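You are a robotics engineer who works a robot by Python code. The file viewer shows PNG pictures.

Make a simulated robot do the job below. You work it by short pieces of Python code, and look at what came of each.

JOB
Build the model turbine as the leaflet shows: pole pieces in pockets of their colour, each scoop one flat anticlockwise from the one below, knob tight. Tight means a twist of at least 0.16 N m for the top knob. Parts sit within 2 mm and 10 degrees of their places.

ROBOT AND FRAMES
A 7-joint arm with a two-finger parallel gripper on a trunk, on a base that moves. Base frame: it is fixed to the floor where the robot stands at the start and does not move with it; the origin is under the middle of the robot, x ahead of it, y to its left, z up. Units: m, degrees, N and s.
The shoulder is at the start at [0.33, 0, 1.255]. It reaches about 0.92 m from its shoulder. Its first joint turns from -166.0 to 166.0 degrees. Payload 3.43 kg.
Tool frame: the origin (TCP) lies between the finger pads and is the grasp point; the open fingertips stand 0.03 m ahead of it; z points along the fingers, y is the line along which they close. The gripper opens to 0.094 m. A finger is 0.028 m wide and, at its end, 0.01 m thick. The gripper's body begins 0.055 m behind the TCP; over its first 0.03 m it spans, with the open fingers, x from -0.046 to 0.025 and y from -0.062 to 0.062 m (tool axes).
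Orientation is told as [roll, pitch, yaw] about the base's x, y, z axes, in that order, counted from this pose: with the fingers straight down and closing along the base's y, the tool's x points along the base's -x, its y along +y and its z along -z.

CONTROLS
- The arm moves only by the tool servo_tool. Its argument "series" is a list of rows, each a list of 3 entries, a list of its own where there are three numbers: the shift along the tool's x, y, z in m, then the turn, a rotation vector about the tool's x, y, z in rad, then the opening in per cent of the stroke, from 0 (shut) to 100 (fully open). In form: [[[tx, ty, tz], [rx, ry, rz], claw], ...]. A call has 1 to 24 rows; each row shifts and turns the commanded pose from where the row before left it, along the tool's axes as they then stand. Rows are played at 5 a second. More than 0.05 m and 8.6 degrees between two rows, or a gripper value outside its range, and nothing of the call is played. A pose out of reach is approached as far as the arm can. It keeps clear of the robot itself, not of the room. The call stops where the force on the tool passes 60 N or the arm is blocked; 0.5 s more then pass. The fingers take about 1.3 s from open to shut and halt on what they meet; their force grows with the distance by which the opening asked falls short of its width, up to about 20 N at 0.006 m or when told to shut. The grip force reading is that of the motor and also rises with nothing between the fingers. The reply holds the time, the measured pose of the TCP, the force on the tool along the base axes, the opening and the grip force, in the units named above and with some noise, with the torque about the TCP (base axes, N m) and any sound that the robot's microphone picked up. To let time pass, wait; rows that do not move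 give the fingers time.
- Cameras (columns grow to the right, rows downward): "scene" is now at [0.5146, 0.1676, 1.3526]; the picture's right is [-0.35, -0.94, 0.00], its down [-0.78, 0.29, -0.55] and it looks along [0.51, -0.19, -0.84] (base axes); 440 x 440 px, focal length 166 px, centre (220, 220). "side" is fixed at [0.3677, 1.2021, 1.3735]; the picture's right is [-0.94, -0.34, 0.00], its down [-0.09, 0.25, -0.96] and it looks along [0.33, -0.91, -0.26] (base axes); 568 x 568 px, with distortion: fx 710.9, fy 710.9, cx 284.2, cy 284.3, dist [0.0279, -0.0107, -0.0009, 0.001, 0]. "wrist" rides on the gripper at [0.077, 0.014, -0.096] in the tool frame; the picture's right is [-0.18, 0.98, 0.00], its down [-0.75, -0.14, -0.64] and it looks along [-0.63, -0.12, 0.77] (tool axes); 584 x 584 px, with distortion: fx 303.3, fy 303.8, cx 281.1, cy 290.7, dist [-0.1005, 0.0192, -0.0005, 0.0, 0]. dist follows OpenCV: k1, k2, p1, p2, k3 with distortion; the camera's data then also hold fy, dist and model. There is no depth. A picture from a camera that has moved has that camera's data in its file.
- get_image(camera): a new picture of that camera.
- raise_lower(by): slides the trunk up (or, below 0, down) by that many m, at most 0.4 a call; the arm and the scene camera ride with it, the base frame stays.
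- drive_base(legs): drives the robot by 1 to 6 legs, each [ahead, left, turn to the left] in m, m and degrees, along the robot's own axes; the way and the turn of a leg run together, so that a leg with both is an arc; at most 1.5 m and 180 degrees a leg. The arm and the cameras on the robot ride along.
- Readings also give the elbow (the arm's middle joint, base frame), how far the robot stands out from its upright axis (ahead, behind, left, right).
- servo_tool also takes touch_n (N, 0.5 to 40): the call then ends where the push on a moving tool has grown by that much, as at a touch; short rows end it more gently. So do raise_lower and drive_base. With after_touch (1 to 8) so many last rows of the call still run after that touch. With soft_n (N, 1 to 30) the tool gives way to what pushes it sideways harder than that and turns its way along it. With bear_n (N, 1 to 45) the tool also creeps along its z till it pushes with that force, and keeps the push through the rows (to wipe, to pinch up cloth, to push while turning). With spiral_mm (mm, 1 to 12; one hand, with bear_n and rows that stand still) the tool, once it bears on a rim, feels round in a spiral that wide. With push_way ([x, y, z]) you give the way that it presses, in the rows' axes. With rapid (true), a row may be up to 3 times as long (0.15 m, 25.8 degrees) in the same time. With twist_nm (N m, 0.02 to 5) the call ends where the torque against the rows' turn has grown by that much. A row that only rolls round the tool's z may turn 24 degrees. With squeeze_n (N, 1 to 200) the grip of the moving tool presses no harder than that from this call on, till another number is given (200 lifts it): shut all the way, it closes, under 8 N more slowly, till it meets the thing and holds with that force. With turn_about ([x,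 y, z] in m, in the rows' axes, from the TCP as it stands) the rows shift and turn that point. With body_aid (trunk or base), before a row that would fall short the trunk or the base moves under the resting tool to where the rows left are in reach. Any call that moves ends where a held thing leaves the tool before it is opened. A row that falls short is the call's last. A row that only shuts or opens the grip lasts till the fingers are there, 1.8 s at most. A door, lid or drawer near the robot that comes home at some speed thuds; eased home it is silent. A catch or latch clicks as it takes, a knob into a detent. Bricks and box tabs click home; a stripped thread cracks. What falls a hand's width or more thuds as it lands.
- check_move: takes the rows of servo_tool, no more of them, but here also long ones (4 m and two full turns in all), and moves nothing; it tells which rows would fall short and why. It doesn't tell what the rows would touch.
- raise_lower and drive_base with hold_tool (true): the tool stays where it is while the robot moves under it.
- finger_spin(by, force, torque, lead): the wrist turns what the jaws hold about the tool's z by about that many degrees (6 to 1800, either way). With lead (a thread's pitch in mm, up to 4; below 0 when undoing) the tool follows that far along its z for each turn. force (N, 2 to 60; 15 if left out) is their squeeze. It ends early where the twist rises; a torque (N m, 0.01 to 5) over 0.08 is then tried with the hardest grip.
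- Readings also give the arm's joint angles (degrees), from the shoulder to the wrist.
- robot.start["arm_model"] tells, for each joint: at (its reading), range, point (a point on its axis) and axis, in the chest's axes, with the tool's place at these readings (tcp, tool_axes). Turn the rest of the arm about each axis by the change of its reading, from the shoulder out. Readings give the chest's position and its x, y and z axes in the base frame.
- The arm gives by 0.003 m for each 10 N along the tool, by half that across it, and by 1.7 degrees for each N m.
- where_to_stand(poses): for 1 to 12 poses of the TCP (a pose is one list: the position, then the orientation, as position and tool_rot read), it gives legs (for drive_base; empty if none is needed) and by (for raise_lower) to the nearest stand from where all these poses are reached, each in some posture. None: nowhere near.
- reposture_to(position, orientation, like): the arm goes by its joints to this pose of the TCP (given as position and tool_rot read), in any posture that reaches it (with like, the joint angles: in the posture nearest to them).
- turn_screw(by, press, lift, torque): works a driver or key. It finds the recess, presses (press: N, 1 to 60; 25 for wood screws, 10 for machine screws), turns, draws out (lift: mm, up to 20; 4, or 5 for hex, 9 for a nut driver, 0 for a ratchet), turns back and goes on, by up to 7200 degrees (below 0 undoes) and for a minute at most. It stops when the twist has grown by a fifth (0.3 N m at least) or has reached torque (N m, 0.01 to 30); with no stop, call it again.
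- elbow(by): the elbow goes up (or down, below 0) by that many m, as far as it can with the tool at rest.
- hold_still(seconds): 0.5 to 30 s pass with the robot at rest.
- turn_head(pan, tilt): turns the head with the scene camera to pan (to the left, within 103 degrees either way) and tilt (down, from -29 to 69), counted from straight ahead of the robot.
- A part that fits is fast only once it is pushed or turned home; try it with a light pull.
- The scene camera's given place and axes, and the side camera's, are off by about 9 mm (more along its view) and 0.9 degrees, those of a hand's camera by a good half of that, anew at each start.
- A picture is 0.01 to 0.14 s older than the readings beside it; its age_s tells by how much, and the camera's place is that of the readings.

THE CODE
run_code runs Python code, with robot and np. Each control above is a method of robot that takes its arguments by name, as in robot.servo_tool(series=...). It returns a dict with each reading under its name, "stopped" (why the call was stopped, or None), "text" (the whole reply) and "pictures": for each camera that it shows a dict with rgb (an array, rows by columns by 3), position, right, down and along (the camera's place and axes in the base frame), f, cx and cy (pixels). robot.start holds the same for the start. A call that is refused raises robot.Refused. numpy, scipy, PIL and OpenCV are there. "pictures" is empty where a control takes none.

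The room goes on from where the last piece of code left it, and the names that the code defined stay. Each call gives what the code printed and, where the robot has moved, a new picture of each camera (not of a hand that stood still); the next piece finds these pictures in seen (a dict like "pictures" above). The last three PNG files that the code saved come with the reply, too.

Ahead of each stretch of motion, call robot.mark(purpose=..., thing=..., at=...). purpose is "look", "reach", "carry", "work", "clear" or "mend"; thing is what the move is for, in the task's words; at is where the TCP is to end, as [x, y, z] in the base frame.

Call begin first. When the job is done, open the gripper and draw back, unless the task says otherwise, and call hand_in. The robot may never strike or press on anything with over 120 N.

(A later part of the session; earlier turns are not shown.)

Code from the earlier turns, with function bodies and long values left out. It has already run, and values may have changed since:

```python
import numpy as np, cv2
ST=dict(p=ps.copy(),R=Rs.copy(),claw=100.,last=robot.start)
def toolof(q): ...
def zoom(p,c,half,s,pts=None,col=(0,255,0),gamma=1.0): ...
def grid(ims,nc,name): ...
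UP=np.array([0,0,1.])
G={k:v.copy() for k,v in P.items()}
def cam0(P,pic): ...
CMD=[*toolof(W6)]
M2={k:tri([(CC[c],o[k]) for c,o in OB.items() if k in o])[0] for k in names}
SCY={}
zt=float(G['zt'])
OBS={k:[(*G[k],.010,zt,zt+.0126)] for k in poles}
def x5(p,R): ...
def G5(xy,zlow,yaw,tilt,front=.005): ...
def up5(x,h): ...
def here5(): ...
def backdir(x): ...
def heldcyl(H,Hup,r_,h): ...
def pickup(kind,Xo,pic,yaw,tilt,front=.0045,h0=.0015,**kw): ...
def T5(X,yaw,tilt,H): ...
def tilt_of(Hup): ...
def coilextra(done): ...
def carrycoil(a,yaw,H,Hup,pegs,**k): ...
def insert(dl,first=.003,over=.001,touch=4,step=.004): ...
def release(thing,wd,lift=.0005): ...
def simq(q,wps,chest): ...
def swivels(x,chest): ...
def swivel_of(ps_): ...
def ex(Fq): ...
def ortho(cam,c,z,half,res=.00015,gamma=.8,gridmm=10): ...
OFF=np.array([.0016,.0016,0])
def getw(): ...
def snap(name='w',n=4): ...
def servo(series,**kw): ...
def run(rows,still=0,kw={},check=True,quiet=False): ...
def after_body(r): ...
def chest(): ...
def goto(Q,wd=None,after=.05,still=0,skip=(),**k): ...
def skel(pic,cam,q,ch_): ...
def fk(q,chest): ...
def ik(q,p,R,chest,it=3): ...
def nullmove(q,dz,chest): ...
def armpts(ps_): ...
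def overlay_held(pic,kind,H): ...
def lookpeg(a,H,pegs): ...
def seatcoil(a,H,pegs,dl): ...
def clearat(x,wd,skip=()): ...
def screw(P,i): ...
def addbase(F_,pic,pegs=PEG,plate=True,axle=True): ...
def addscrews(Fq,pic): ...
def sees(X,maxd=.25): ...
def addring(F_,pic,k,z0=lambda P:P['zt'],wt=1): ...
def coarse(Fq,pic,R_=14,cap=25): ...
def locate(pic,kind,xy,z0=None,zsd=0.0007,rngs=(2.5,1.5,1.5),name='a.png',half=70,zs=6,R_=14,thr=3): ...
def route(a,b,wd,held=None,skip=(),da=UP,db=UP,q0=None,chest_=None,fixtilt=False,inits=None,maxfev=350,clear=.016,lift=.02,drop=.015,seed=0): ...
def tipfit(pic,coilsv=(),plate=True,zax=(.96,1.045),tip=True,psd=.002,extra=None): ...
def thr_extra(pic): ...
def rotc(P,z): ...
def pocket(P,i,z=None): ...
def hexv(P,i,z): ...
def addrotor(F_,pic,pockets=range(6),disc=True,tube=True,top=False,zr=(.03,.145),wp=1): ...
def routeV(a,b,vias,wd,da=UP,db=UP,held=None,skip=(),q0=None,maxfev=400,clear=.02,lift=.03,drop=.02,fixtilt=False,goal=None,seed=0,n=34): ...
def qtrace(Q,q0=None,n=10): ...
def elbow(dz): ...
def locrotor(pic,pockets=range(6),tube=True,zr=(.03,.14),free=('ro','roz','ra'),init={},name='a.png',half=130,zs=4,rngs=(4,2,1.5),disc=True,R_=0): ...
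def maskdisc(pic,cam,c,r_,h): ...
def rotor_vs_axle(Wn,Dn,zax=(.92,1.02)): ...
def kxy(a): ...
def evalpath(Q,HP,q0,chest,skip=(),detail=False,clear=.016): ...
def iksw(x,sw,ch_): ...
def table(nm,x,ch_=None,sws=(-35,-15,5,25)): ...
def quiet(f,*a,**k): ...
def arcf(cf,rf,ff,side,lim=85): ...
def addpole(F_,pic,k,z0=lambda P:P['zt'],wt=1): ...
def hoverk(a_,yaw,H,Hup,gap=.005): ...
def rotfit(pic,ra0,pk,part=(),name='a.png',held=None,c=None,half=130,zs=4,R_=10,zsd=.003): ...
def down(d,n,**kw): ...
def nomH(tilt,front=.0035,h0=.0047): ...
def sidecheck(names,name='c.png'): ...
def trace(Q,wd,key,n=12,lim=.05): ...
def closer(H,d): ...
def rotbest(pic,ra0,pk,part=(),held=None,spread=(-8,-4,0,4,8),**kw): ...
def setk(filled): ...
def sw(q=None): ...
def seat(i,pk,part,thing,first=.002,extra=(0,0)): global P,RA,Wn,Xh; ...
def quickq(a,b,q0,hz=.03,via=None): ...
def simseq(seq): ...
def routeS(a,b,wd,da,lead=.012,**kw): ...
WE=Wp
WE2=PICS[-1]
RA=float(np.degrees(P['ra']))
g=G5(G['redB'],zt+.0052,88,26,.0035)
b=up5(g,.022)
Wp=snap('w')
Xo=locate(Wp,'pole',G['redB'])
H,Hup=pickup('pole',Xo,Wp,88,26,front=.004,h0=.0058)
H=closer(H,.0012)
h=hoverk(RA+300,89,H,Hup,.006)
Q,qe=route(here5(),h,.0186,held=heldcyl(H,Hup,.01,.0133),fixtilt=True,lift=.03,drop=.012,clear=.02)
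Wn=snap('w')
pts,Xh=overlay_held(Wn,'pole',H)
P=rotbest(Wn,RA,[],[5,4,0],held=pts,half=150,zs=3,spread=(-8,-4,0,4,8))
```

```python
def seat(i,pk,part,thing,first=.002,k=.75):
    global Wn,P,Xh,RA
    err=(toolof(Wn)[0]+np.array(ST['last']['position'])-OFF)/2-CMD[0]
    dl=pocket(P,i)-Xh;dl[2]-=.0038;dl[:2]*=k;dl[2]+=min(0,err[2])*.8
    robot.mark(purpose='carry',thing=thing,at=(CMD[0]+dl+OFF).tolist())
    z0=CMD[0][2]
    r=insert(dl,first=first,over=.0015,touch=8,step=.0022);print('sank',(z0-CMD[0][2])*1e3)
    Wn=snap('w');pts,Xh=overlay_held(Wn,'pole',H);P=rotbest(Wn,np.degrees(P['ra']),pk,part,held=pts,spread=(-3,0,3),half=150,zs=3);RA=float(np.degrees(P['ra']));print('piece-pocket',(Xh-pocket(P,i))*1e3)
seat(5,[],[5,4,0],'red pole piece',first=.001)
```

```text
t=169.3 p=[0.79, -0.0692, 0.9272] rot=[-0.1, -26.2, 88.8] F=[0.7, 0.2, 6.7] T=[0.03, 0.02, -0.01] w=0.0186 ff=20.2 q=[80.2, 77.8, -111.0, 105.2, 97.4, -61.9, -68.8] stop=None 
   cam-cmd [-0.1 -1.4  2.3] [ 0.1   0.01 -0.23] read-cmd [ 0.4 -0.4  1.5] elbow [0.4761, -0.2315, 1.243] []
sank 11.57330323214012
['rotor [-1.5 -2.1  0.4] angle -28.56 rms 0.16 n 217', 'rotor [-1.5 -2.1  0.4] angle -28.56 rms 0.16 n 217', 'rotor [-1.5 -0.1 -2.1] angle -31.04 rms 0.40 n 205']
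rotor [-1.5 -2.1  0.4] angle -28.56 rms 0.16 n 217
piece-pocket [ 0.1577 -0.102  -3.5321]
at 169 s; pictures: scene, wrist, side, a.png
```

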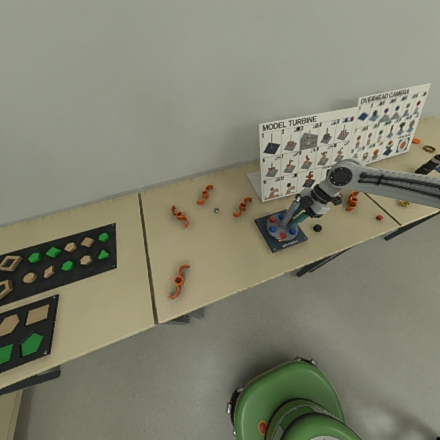

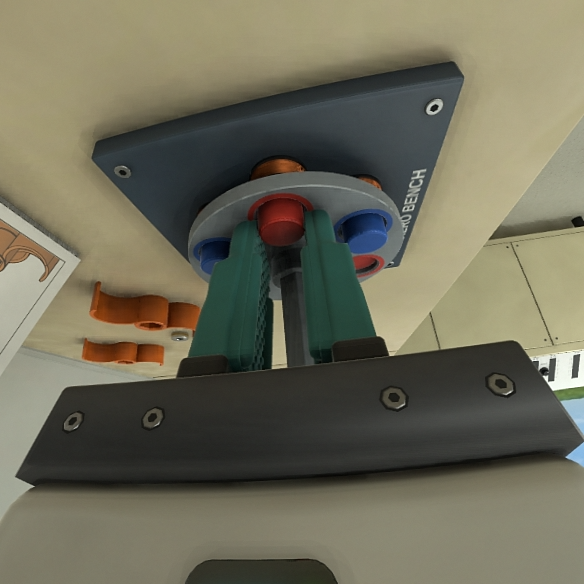

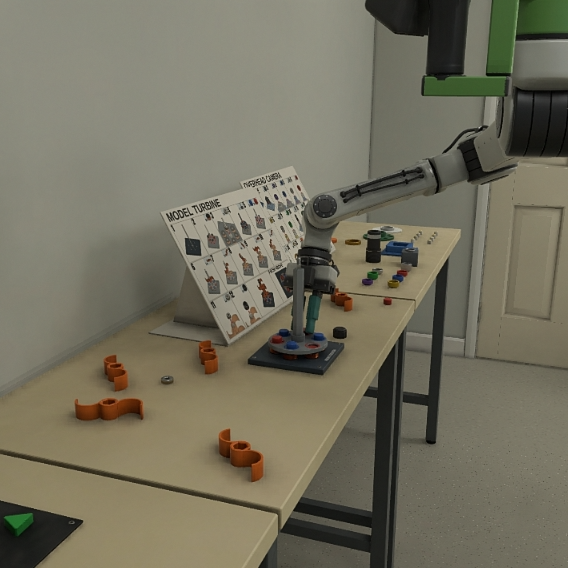

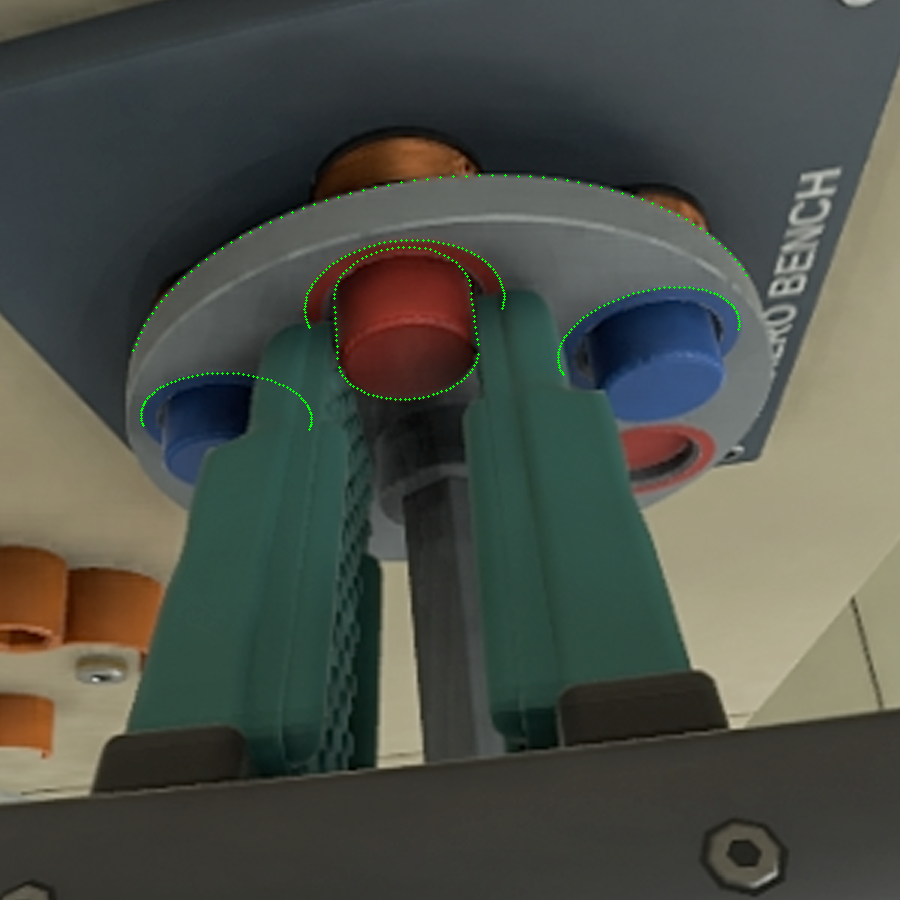

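```python
r=release('red pole piece',.026,lift=.002)
FILLED=[0,1,2,4,5];setk(FILLED)
for tl in(22,28):
  Hn,Hu=nomH(tl,h0=.0052)
  for yw in(-5,-15,-28):
    x=hoverk(RA+180,yw,Hn,Hu,-.004);table(f'{tl} k3 {yw}',x);print('      ',{k:float(v) for k,v in clearat(x,.025).items()})
for seq in([('redC',25,24,3,-20)],[('redC',10,24,3,-20)],[('redC',35,24,3,-20)]): simseq(seq)
g=G5(G['redC'],zt+.0052,25,24,.0035);b=up5(g,.022)
Q,qe=routeS(here5(),b,.026,backdir(here5()),lead=.012,skip=('redC',),lift=.015,clear=.02);print(sw(qe))
```

```text
t=170.2 p=[0.7895, -0.0693, 0.9261] rot=[0.0, -26.1, 89.3] F=[-0.5, 0.3, 1.4] T=[0.0, 0.04, 0.05] w=0.0258 ff=0.2 q=[80.2, 77.8, -110.9, 105.3, 97.5, -62.1, -69.2] stop=None 
   cam-cmd [-2.1 -1.   0.2] [0.06 0.02 0.28] read-cmd [-0.1 -0.5 -1.6] elbow [0.4761, -0.2315, 1.243] []
22 k3 -5 j4: 14 q5,6=25,-85 c146 | j4: 14 q5,6=28,-74 c195 | j4: 14 q5,6=27,-63 c192 | j3:  4 q5,6=22,-51 c192
       {'axle': 11.1, 'disc': 1.2, 'tube': 2.1, 'k2': 2.3, 'k4': 7.7, 'low': 91.2}
22 k3 -15 j4: 15 q5,6=21,-88 c146 | j4: 14 q5,6=25,-78 c193 | j3: 14 q5,6=26,-68 c192 | j3:  4 q5,6=23,-56 c193
       {'axle': 13.6, 'disc': 1.2, 'tube': 4.6, 'k2': 1.5, 'k4': 6.3, 'low': 91.2}
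22 k3 -28 j4: 15 q5,6=19,-93 c146 | j4: 14 q5,6=24,-84 c192 | j4: 14 q5,6=27,-74 c192 | j3:  5 q5,6=26,-62 c195
       {'axle': 18.1, 'disc': 1.2, 'tube': 9.1, 'k2': 2.6, 'k4': 2.9, 'low': 91.2}
28 k3 -5 j4: 13 q5,6=18,-79 c143 | j4: 13 q5,6=18,-70 c180 | j3: 10 q5,6=16,-61 c177 | j3:  1 q5,6=10,-52 c177
       {'axle': 12.4, 'disc': 1.2, 'tube': 4.1, 'k2': 5.2, 'k4': 7.7, 'low': 88.5}
28 k3 -15 j4: 14 q5,6=13,-83 c143 | j4: 13 q5,6=15,-76 c178 | j3: 10 q5,6=15,-67 c177 | j3:  1 q5,6=11,-59 c179
       {'axle': 14.9, 'disc': 1.2, 'tube': 6.3, 'k2': 3.9, 'k4': 6.3, 'low': 88.5}
28 k3 -28 j4: 15 q5,6=10,-90 c143 | j4: 14 q5,6=14,-83 c177 | j3: 10 q5,6=17,-75 c178 | j3:  1 q5,6=16,-67 c182
       {'axle': 19.2, 'disc': 1.2, 'tube': 10.4, 'k2': 3.8, 'k4': 4.0, 'low': 88.5}
 redC[lim 36 j3 q6max -58 sw 11] k3[lim 12 j4 q6max -40 sw -22]
 redC[lim 36 j3 q6max -49 sw 11] k3[lim 12 j4 q6max -41 sw -22]
 redC[lim 36 j3 q6max -62 sw 12] k3[lim 12 j4 q6max -40 sw -23]
cost 0.484 ctrl [[0.788, -0.082, 0.952, 89.0, 26.137], [0.759, -0.192, 0.933, 67.124, 25.456], [0.726, -0.316, 0.926, 46.724, 24.63], [0.693, -0.433, 0.936, 25.0, 24.0]]
 len 0.38 hand: all 4mm k5, mid 21mm scE, end 27mm table; arm 80mm axle; limit 37 (j3); ikerr 0.1; end q [  94.   76. -104.   63.  106.  -59.  -62.] elbow [ 0.39 -0.24  1.24]
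10.8
at 170 s; pictures: scene, wrist, side
```

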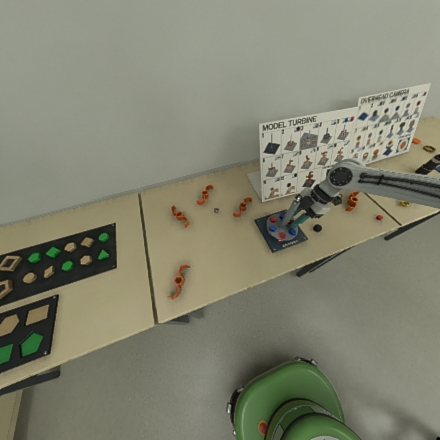

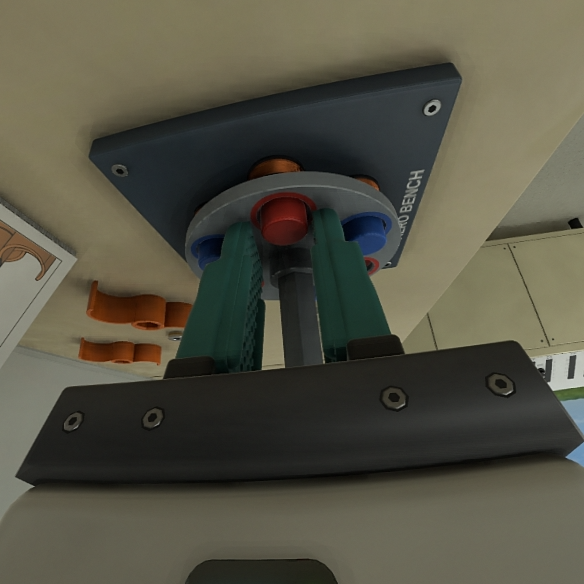

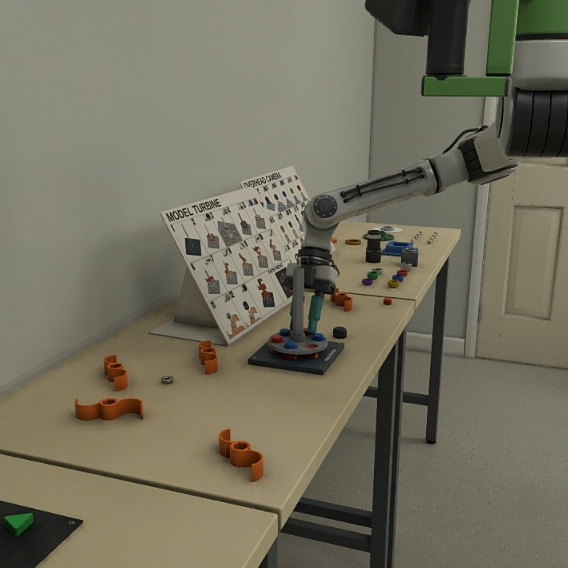

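```python
g=G5(G['redC'],zt+.0052,25,30,.004);b=up5(g,.022)
Q,qe=routeS(here5(),b,.026,backdir(here5()),lead=.012,skip=('redC',),lift=.015,clear=.02);print(sw(qe))
robot.mark(purpose='reach',thing='red pole piece',at=(g[:3]+OFF).tolist())
r=goto(Q,wd=.034,after=.05,still=1,skip=('redC',))
Wp=snap('w');Xo=locate(Wp,'pole',G['redC'])
```

```text
cost 0.488 ctrl [[0.788, -0.082, 0.952, 89.0, 26.137], [0.758, -0.193, 0.933, 67.124, 27.456], [0.723, -0.318, 0.926, 46.724, 28.63], [0.69, -0.435, 0.936, 25.0, 30.0]]
 len 0.38 hand: all 4mm k5, mid 21mm k5, end 27mm table; arm 80mm axle; limit 37 (j3); ikerr 0.1; end q [  95.   74. -100.   61.  110.  -59.  -68.] elbow [ 0.39 -0.24  1.23]
8.3
 opened clearance 19 mm scE
t=173.2 p=[0.6891, -0.4334, 0.9191] rot=[0.2, -30.2, 25.1] F=[0.6, -0.1, 0.6] T=[-0.01, -0.01, 0.0] w=0.0339 ff=0.0 q=[95.1, 74.4, -100.4, 60.8, 110.2, -59.6, -68.7] stop=None 
   cam-cmd [-1.8 -0.5 -1.5] [ 0.29 -0.1   0.18] read-cmd [-2.4 -0.2 -1.7] elbow [0.3867, -0.2388, 1.2277] []
pole at [ 0.6956 -0.4334  0.8595] shift mm [-0.5 -1.5 -1.1] rms 0.14 n 89
at 173 s; pictures: scene, wrist, side, a.png
```

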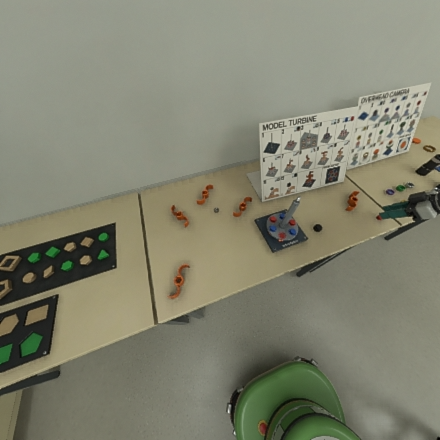

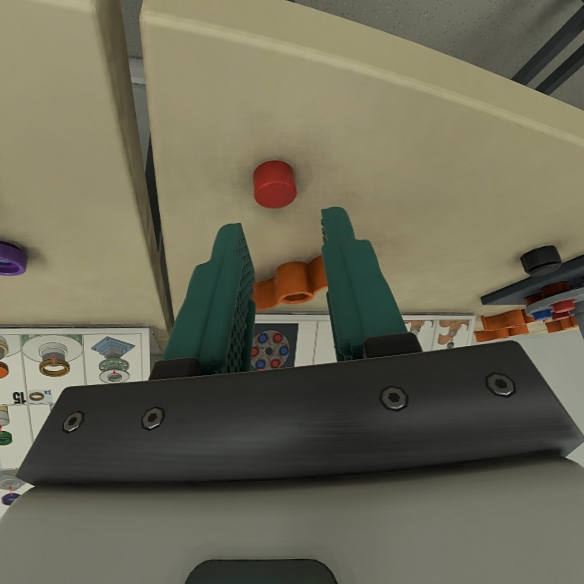

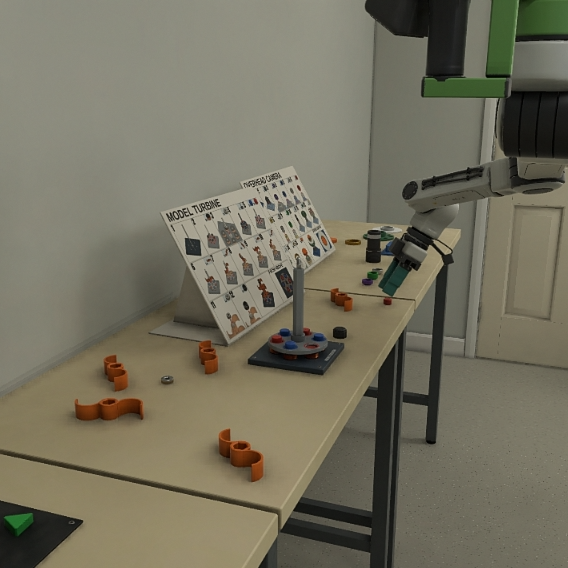

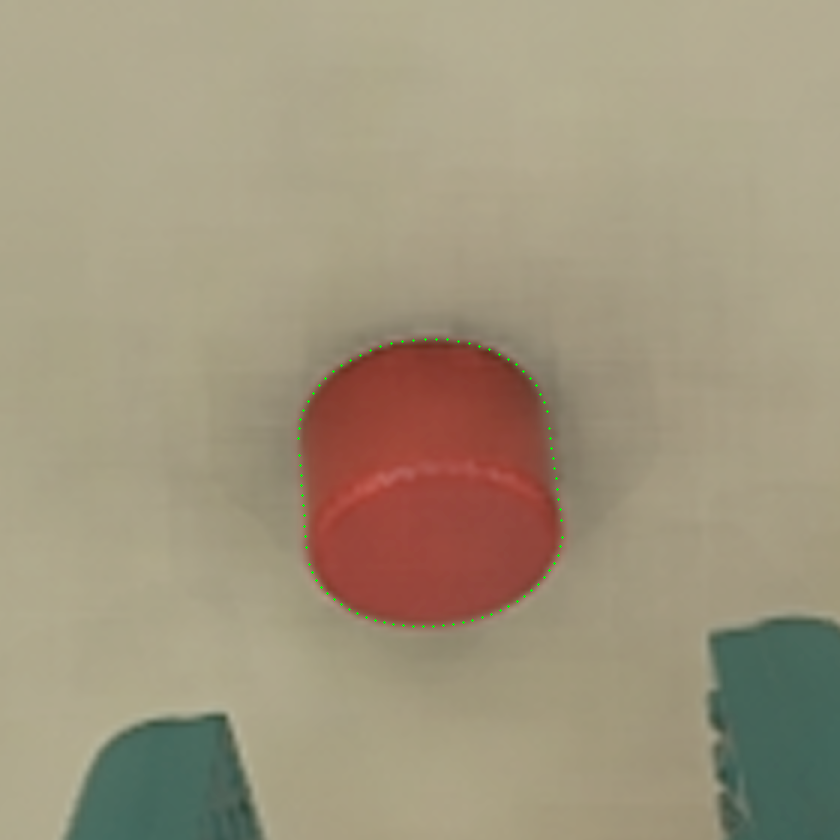

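```python
H,Hup=pickup('pole',Xo,Wp,25,30,front=.005,h0=.006)
H=closer(H,.001);print(tilt_of(Hup))
assert .018<ST['last']['width']<.0195
OBS.pop('redC',None)
h=hoverk(RA+180,-25,H,Hup,.007)
Q,qe=route(here5(),h,.0186,held=heldcyl(H,Hup,.01,.0133),fixtilt=True,lift=.03,drop=.014,clear=.02,db=backdir(h)*.6+UP*.5);print(sw(qe));qtrace(Q)
```

```text
t=174.5 p=[0.6905, -0.435, 0.9003] rot=[0.2, -30.2, 25.1] F=[0.6, 0.9, 0.5] T=[0.05, 0.02, 0.0] w=0.0339 ff=0.1 q=[93.4, 72.3, -99.4, 56.8, 109.6, -59.8, -71.2] stop=None 
   cam-cmd [-1.2 -1.1  1. ] [0.13 0.02 0.19] read-cmd [-1.2 -0.3  0.4] elbow [0.3982, -0.236, 1.2128] []
t=175.2 p=[0.6906, -0.4353, 0.8998] rot=[0.2, -30.2, 25.1] F=[0.0, 0.2, -0.7] T=[0.01, -0.03, -0.01] w=0.0187 ff=19.7 q=[93.3, 72.2, -99.3, 56.5, 109.6, -59.9, -71.3] stop=None 
pole at [ 0.6964 -0.4343  0.8596] shift mm [ 0.8 -0.9  0. ] rms 0.14 n 84
in hand [ 0.0134 -0.0001  0.0394] front/height of low corner mm [5.3 7.9]
30.031696532347773
cost 0.537 ctrl [[0.69, -0.436, 0.93, 25.0, 30.0], [0.708, -0.292, 0.912, 7.121, 30.011], [0.704, -0.127, 0.977, -9.394, 30.021], [0.742, -0.002, 0.956, -25.0, 30.032]]
 len 0.46 hand: all -1mm table, mid 11mm tube, end 7mm disc; arm 138mm table; limit 9 (j4); ikerr 0.2; end q [  99.   46. -127.  135.    8.  -90.   68.] elbow [ 0.37 -0.14  1.06]
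-36.5
[[94, 72, -100, 58, 109, -59, -70], [98, 75, -103, 69, 107, -55, -61], [104, 79, -111, 89, 98, -44, -39], [107, 81, -118, 104, 79, -36, -11], [112, 76, -120, 117, 55, -42, 16], [114, 71, -120, 126, 41, -52, 30], [113, 64, -122, 134, 29, -65, 44], [109, 57, -124, 138, 20, -77, 55], [103, 50, -126, 138, 12, -87, 64], [99, 46, -127, 135, 8, -90, 68]]
at 175 s; pictures: scene, wrist, side, b.png
```

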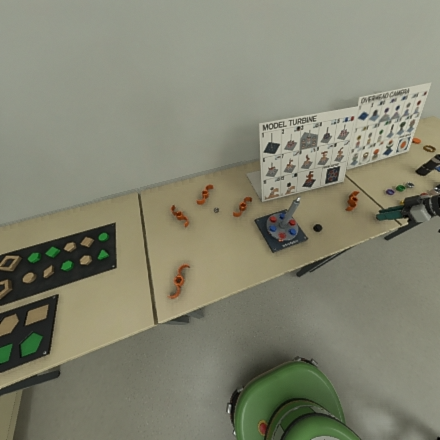

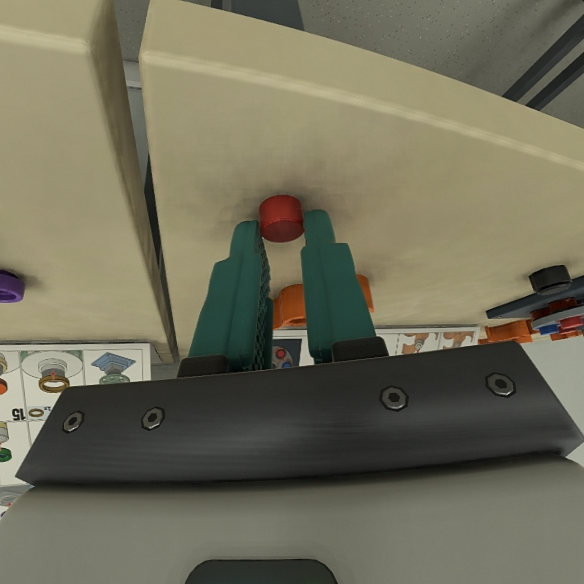

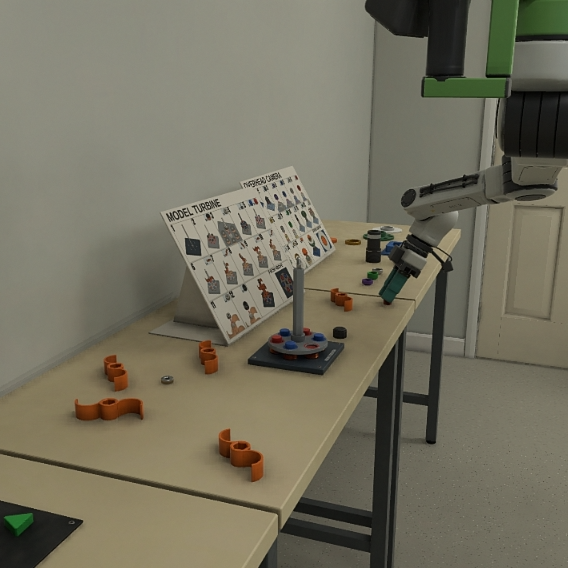

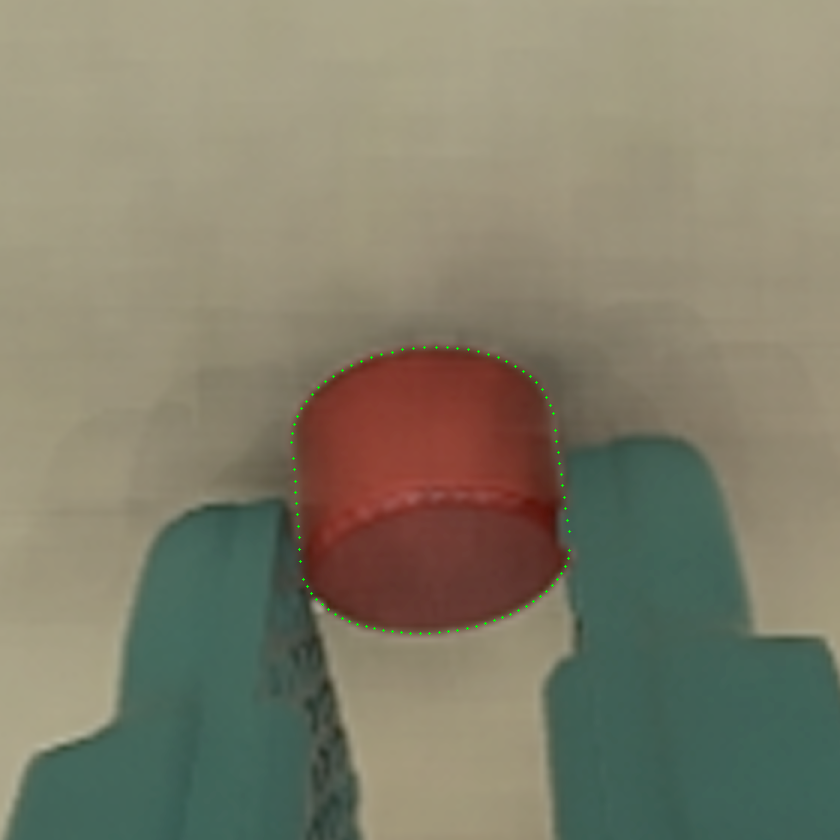

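```python
robot.mark(purpose='carry',thing='red pole piece',at=(Q[-1,:3]+OFF-[0,0,.011]).tolist())
r=goto(Q,still=1)
Wn=snap('w');pts,Xh=overlay_held(Wn,'pole',H)
P=rotbest(Wn,RA,[],[3,4,2],held=pts,half=150,zs=3,spread=(-8,-4,0,4,8));print('dl',(pocket(P,3)-Xh)*1e3)
```

```text
t=178.5 p=[0.7472, -0.0049, 0.9411] rot=[-0.1, -30.1, -25.0] F=[-0.2, 0.1, -0.3] T=[-0.03, -0.01, 0.0] w=0.0187 ff=19.9 q=[99.1, 46.5, -126.8, 134.6, 8.1, -89.1, 68.0] stop=None 
   cam-cmd [ 1.3 -1.7  0.5] [0.09 0.01 0.08] read-cmd [ 0.1 -2.4 -0.4] elbow [0.3725, -0.1353, 1.0632] []
['rotor [-0.1 -1.8  0.1] angle -31.87 rms 0.15 n 239', 'rotor [-0.7 -1.4  0.8] angle -20.79 rms 0.18 n 155', 'rotor [-0.6 -1.5  0.7] angle -35.87 rms 0.22 n 179']
rotor [-0.1 -1.8  0.1] angle -31.87 rms 0.15 n 239
dl [-0.1573  1.8639 -7.632 ]
at 178 s; pictures: scene, wrist, side, a.png
```

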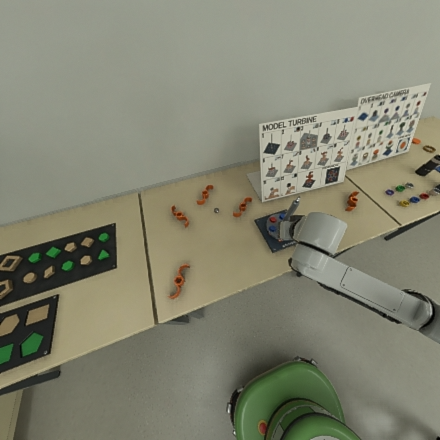

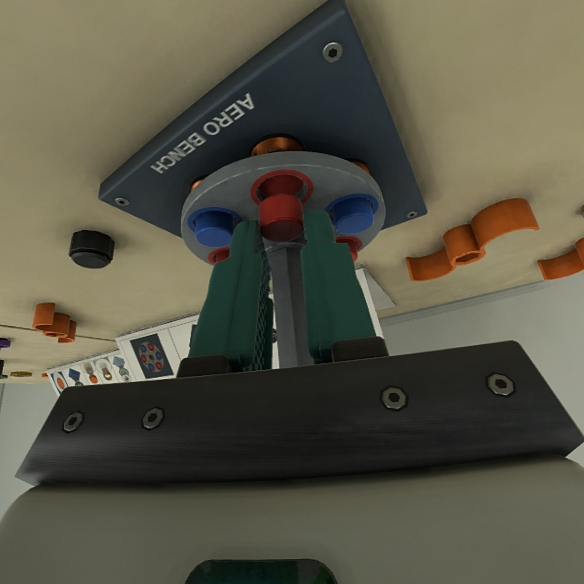

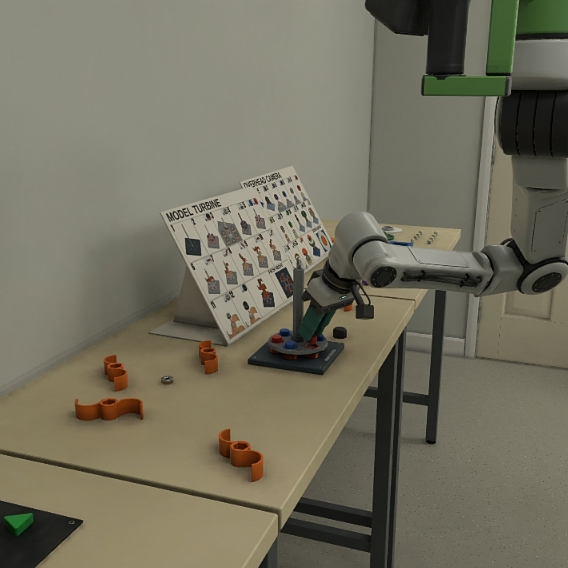

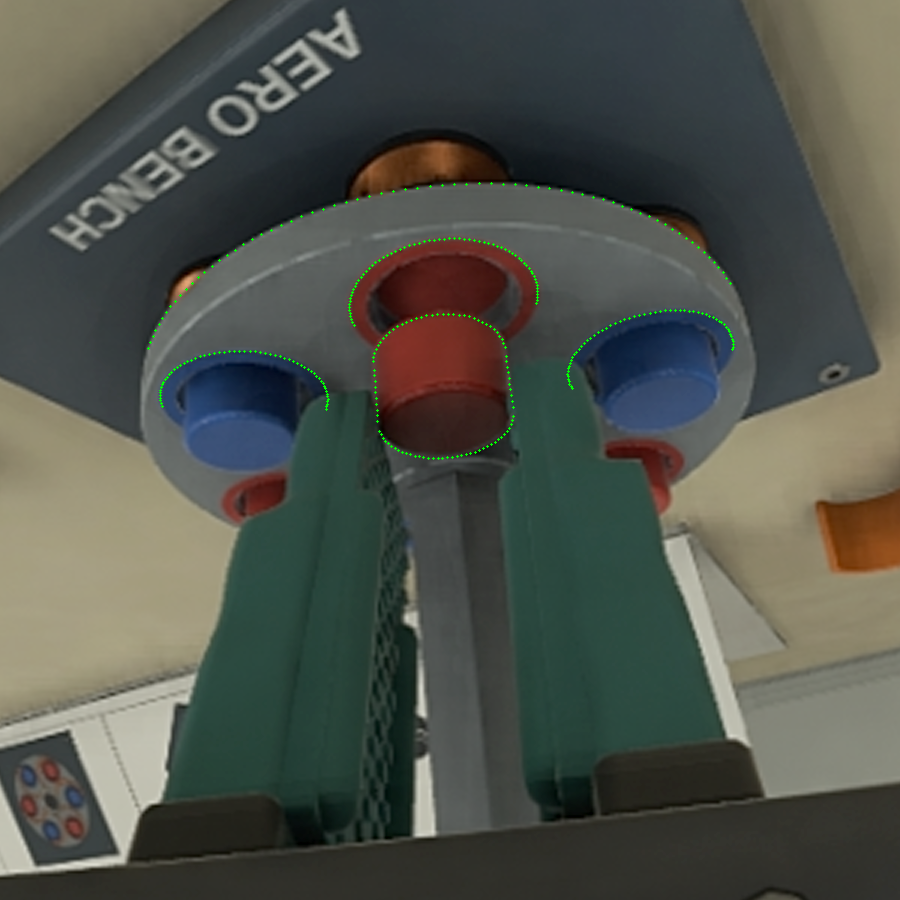

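```python
WD1=Wn
seat(3,[],[3,4,2],'red pole piece',first=.004,k=.4)
```

```text
t=180.4 p=[0.7468, -0.0028, 0.9311] rot=[0.1, -30.2, -24.8] F=[1.9, -2.2, 1.0] T=[-0.06, -0.07, 0.01] w=0.0187 ff=19.4 q=[99.8, 46.2, -128.5, 133.5, 6.7, -87.6, 68.4] stop=stopped in row 6: the force on the tool changed by as much as was asked; the commanded pose now lies on the row's line, as far along as the tool got 
   cam-cmd [-0.7 -0.5  0.5] [ 0.01 -0.17  0.24] read-cmd [-0.3 -1.  -0.5] elbow [0.3644, -0.1341, 1.0597] []
sank 9.860226559931128
['rotor [-1.2 -1.5 -0.1] angle -31.45 rms 0.18 n 221', 'rotor [-1.2 -1.5 -0.1] angle -31.45 rms 0.18 n 221', 'rotor [-3.   0.2  2.2] angle -33.07 rms 0.37 n 194']
rotor [-1.2 -1.5 -0.1] angle -31.45 rms 0.18 n 221
piece-pocket [-0.5034 -0.0119 -2.0983]
at 180 s; pictures: scene, wrist, side, a.png
```

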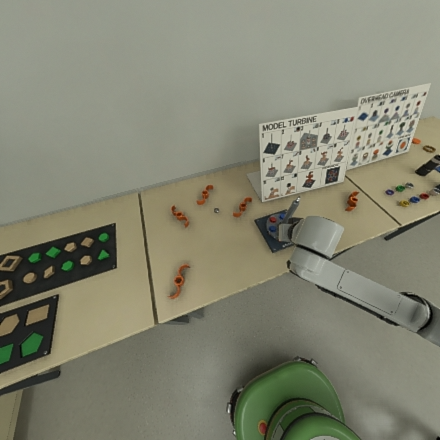

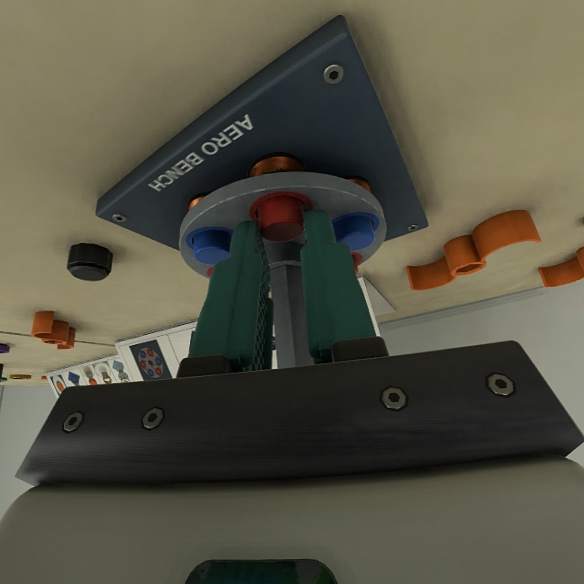

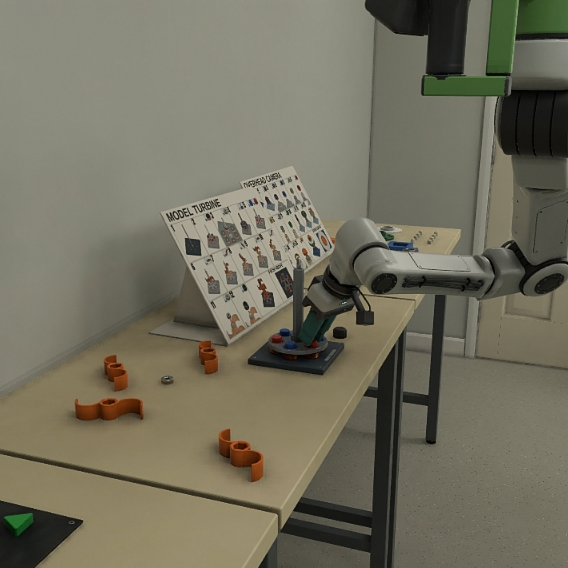

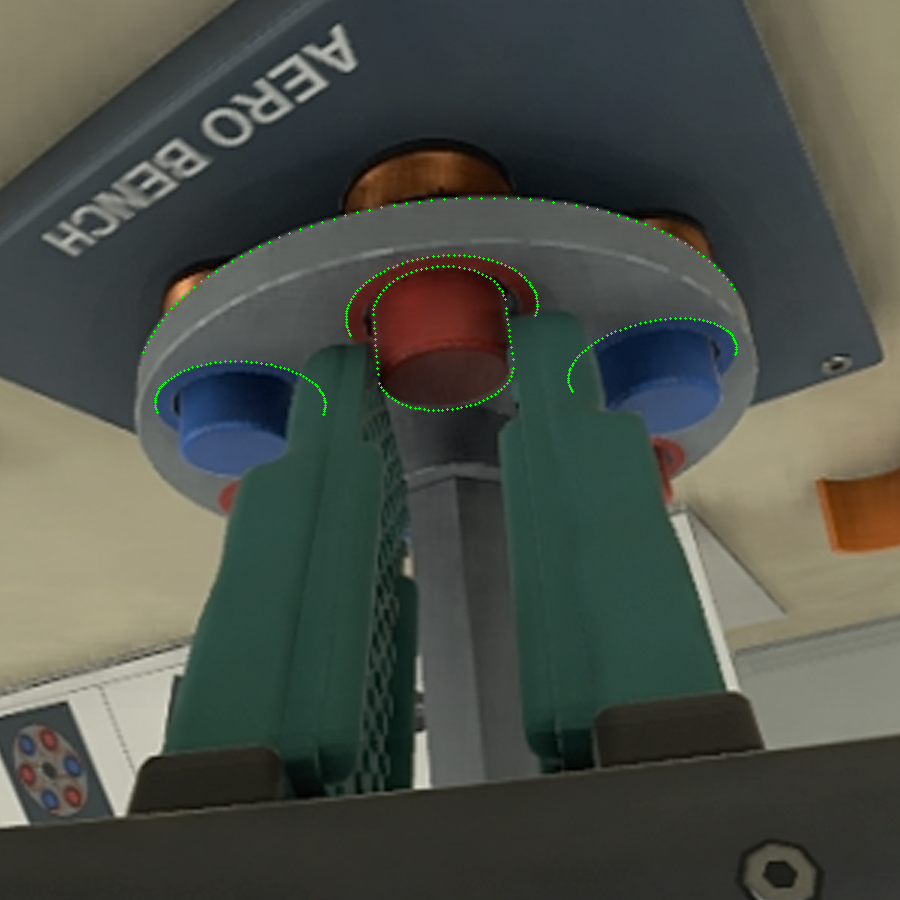

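```python
robot.mark(purpose='work',thing='red pole piece',at=(CMD[0]+OFF-[0,0,.002]).tolist())
z0=CMD[0][2];T_=lambda d:[(CMD[1].T@np.array(d)).tolist(),[0,0,0],ST['claw']]
r=run([T_([.0006,-.0004,-.0008]),T_([.0002,0,-.0012]),T_([0,0,-.0012])],kw=dict(touch_n=8),check=False);print('sank',(z0-CMD[0][2])*1e3)
Wn=snap('w');pts,Xh=overlay_held(Wn,'pole',H);P=rotfit(Wn,RA,[],[3,4,2],held=pts);RA=float(np.degrees(P['ra']));print((Xh-pocket(P,3))*1e3)
```

```text
t=181.3 p=[0.7471, -0.0028, 0.9294] rot=[0.1, -30.1, -24.7] F=[-0.6, 0.1, 3.7] T=[-0.03, -0.04, -0.02] w=0.0187 ff=20.4 q=[99.7, 46.1, -128.5, 133.1, 6.7, -87.4, 68.3] stop=None 
   cam-cmd [-0.9 -0.6  1.5] [-0.1  -0.2   0.22] read-cmd [-0.8 -0.6  1. ] elbow [0.3678, -0.1333, 1.0604] []
sank 3.1999999999999806
rotor [-0.9 -2.2 -0.5] angle -31.29 rms 0.14 n 215
[-0.1232  0.1702 -3.847 ]
at 181 s; pictures: scene, wrist, side, a.png
```

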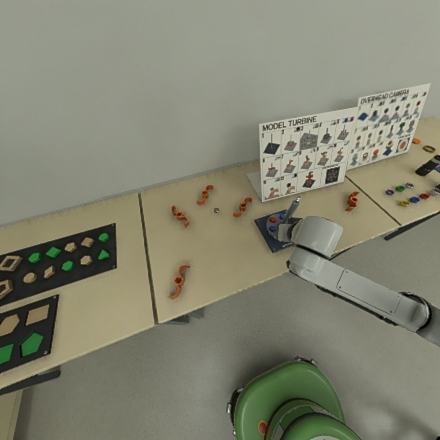

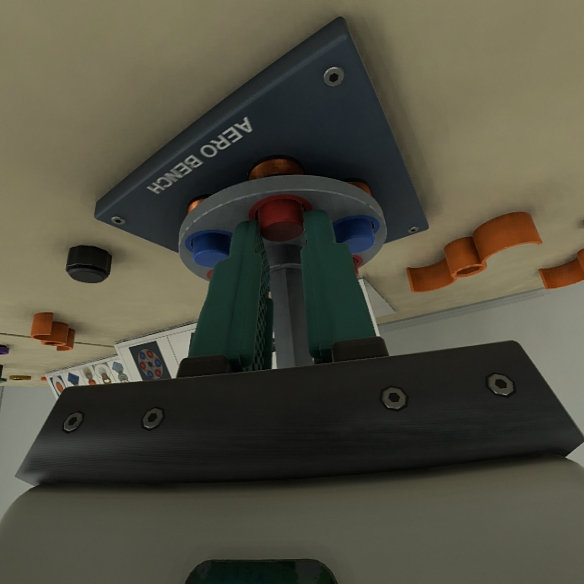

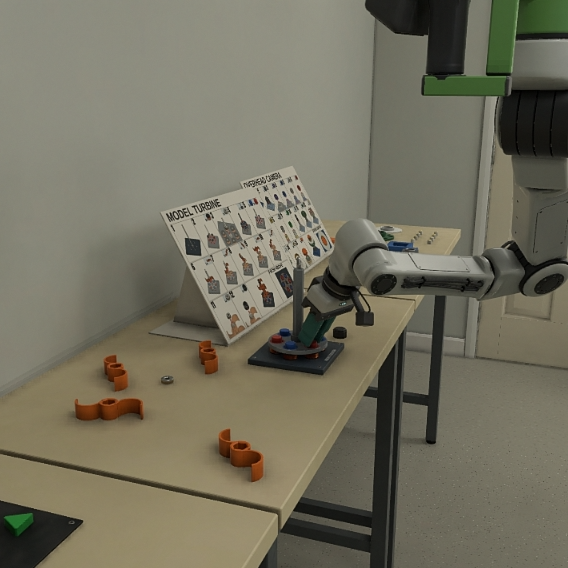

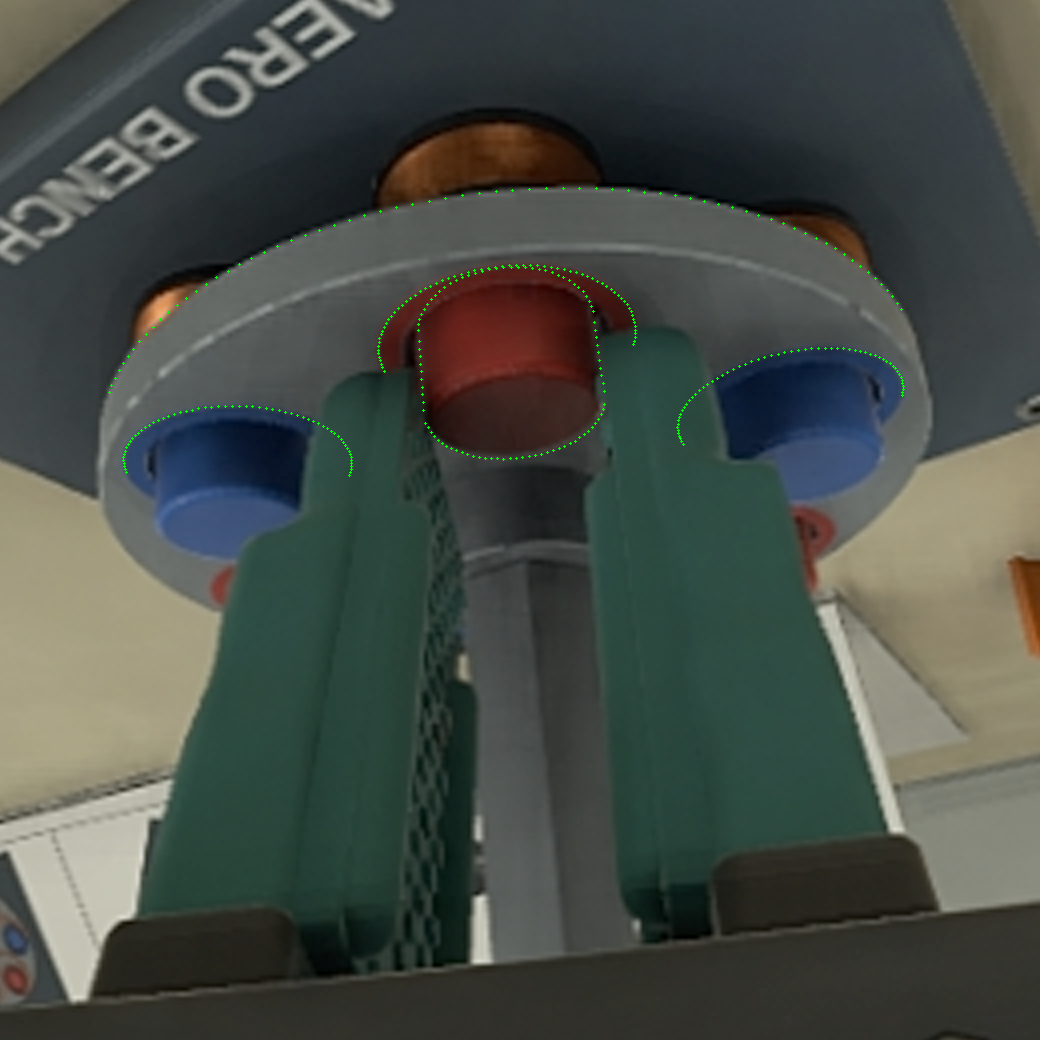

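```python
r=release('red pole piece',.025,lift=.001)
FILLED=[0,1,2,3,4,5];setk(FILLED)
print(SCY,{k:M2[k] for k in M2 if k.startswith('sc')})
ims=[ortho(cam0(G,p),M2['scE'],zt+.026,.07,res=.0002) for p in(WE,WE2)]
grid(ims,2,'a.png')
grid([zoom(WE,(200,110),140,3,gamma=.7),zoom(WE2,(220,130),170,3,gamma=.7)],2,'b.png')
```

```text
t=182.2 p=[0.7461, -0.0028, 0.9279] rot=[0.1, -30.1, -24.7] F=[0.3, -0.8, 0.8] T=[0.03, -0.05, 0.02] w=0.0246 ff=0.1 q=[99.9, 46.1, -128.8, 133.2, 6.5, -87.4, 68.4] stop=None 
   cam-cmd [-1.6  0.6 -0.5] [-0.02 -0.16  0.2 ] read-cmd [-1.8 -0.6 -1.5] elbow [0.3669, -0.1325, 1.0565] []
{'scA': np.float64(-54.78178400950426), 'scB': np.float64(12.493569058711666), 'scC': np.float64(-60.84969526381914), 'scD': np.float64(-71.41345301711185), 'scE': np.float64(-63.84408612175596)} {'scA': array([0.7304, 0.3852, 0.8876]), 'scB': array([0.9805, 0.3298, 0.8879]), 'scC': array([1.0583, 0.1947, 0.8857]), 'scD': array([0.9348, 0.0671, 0.8869]), 'scE': array([ 0.7985, -0.385 ,  0.8874])}
at 182 s; pictures: scene, wrist, side, a.png
```

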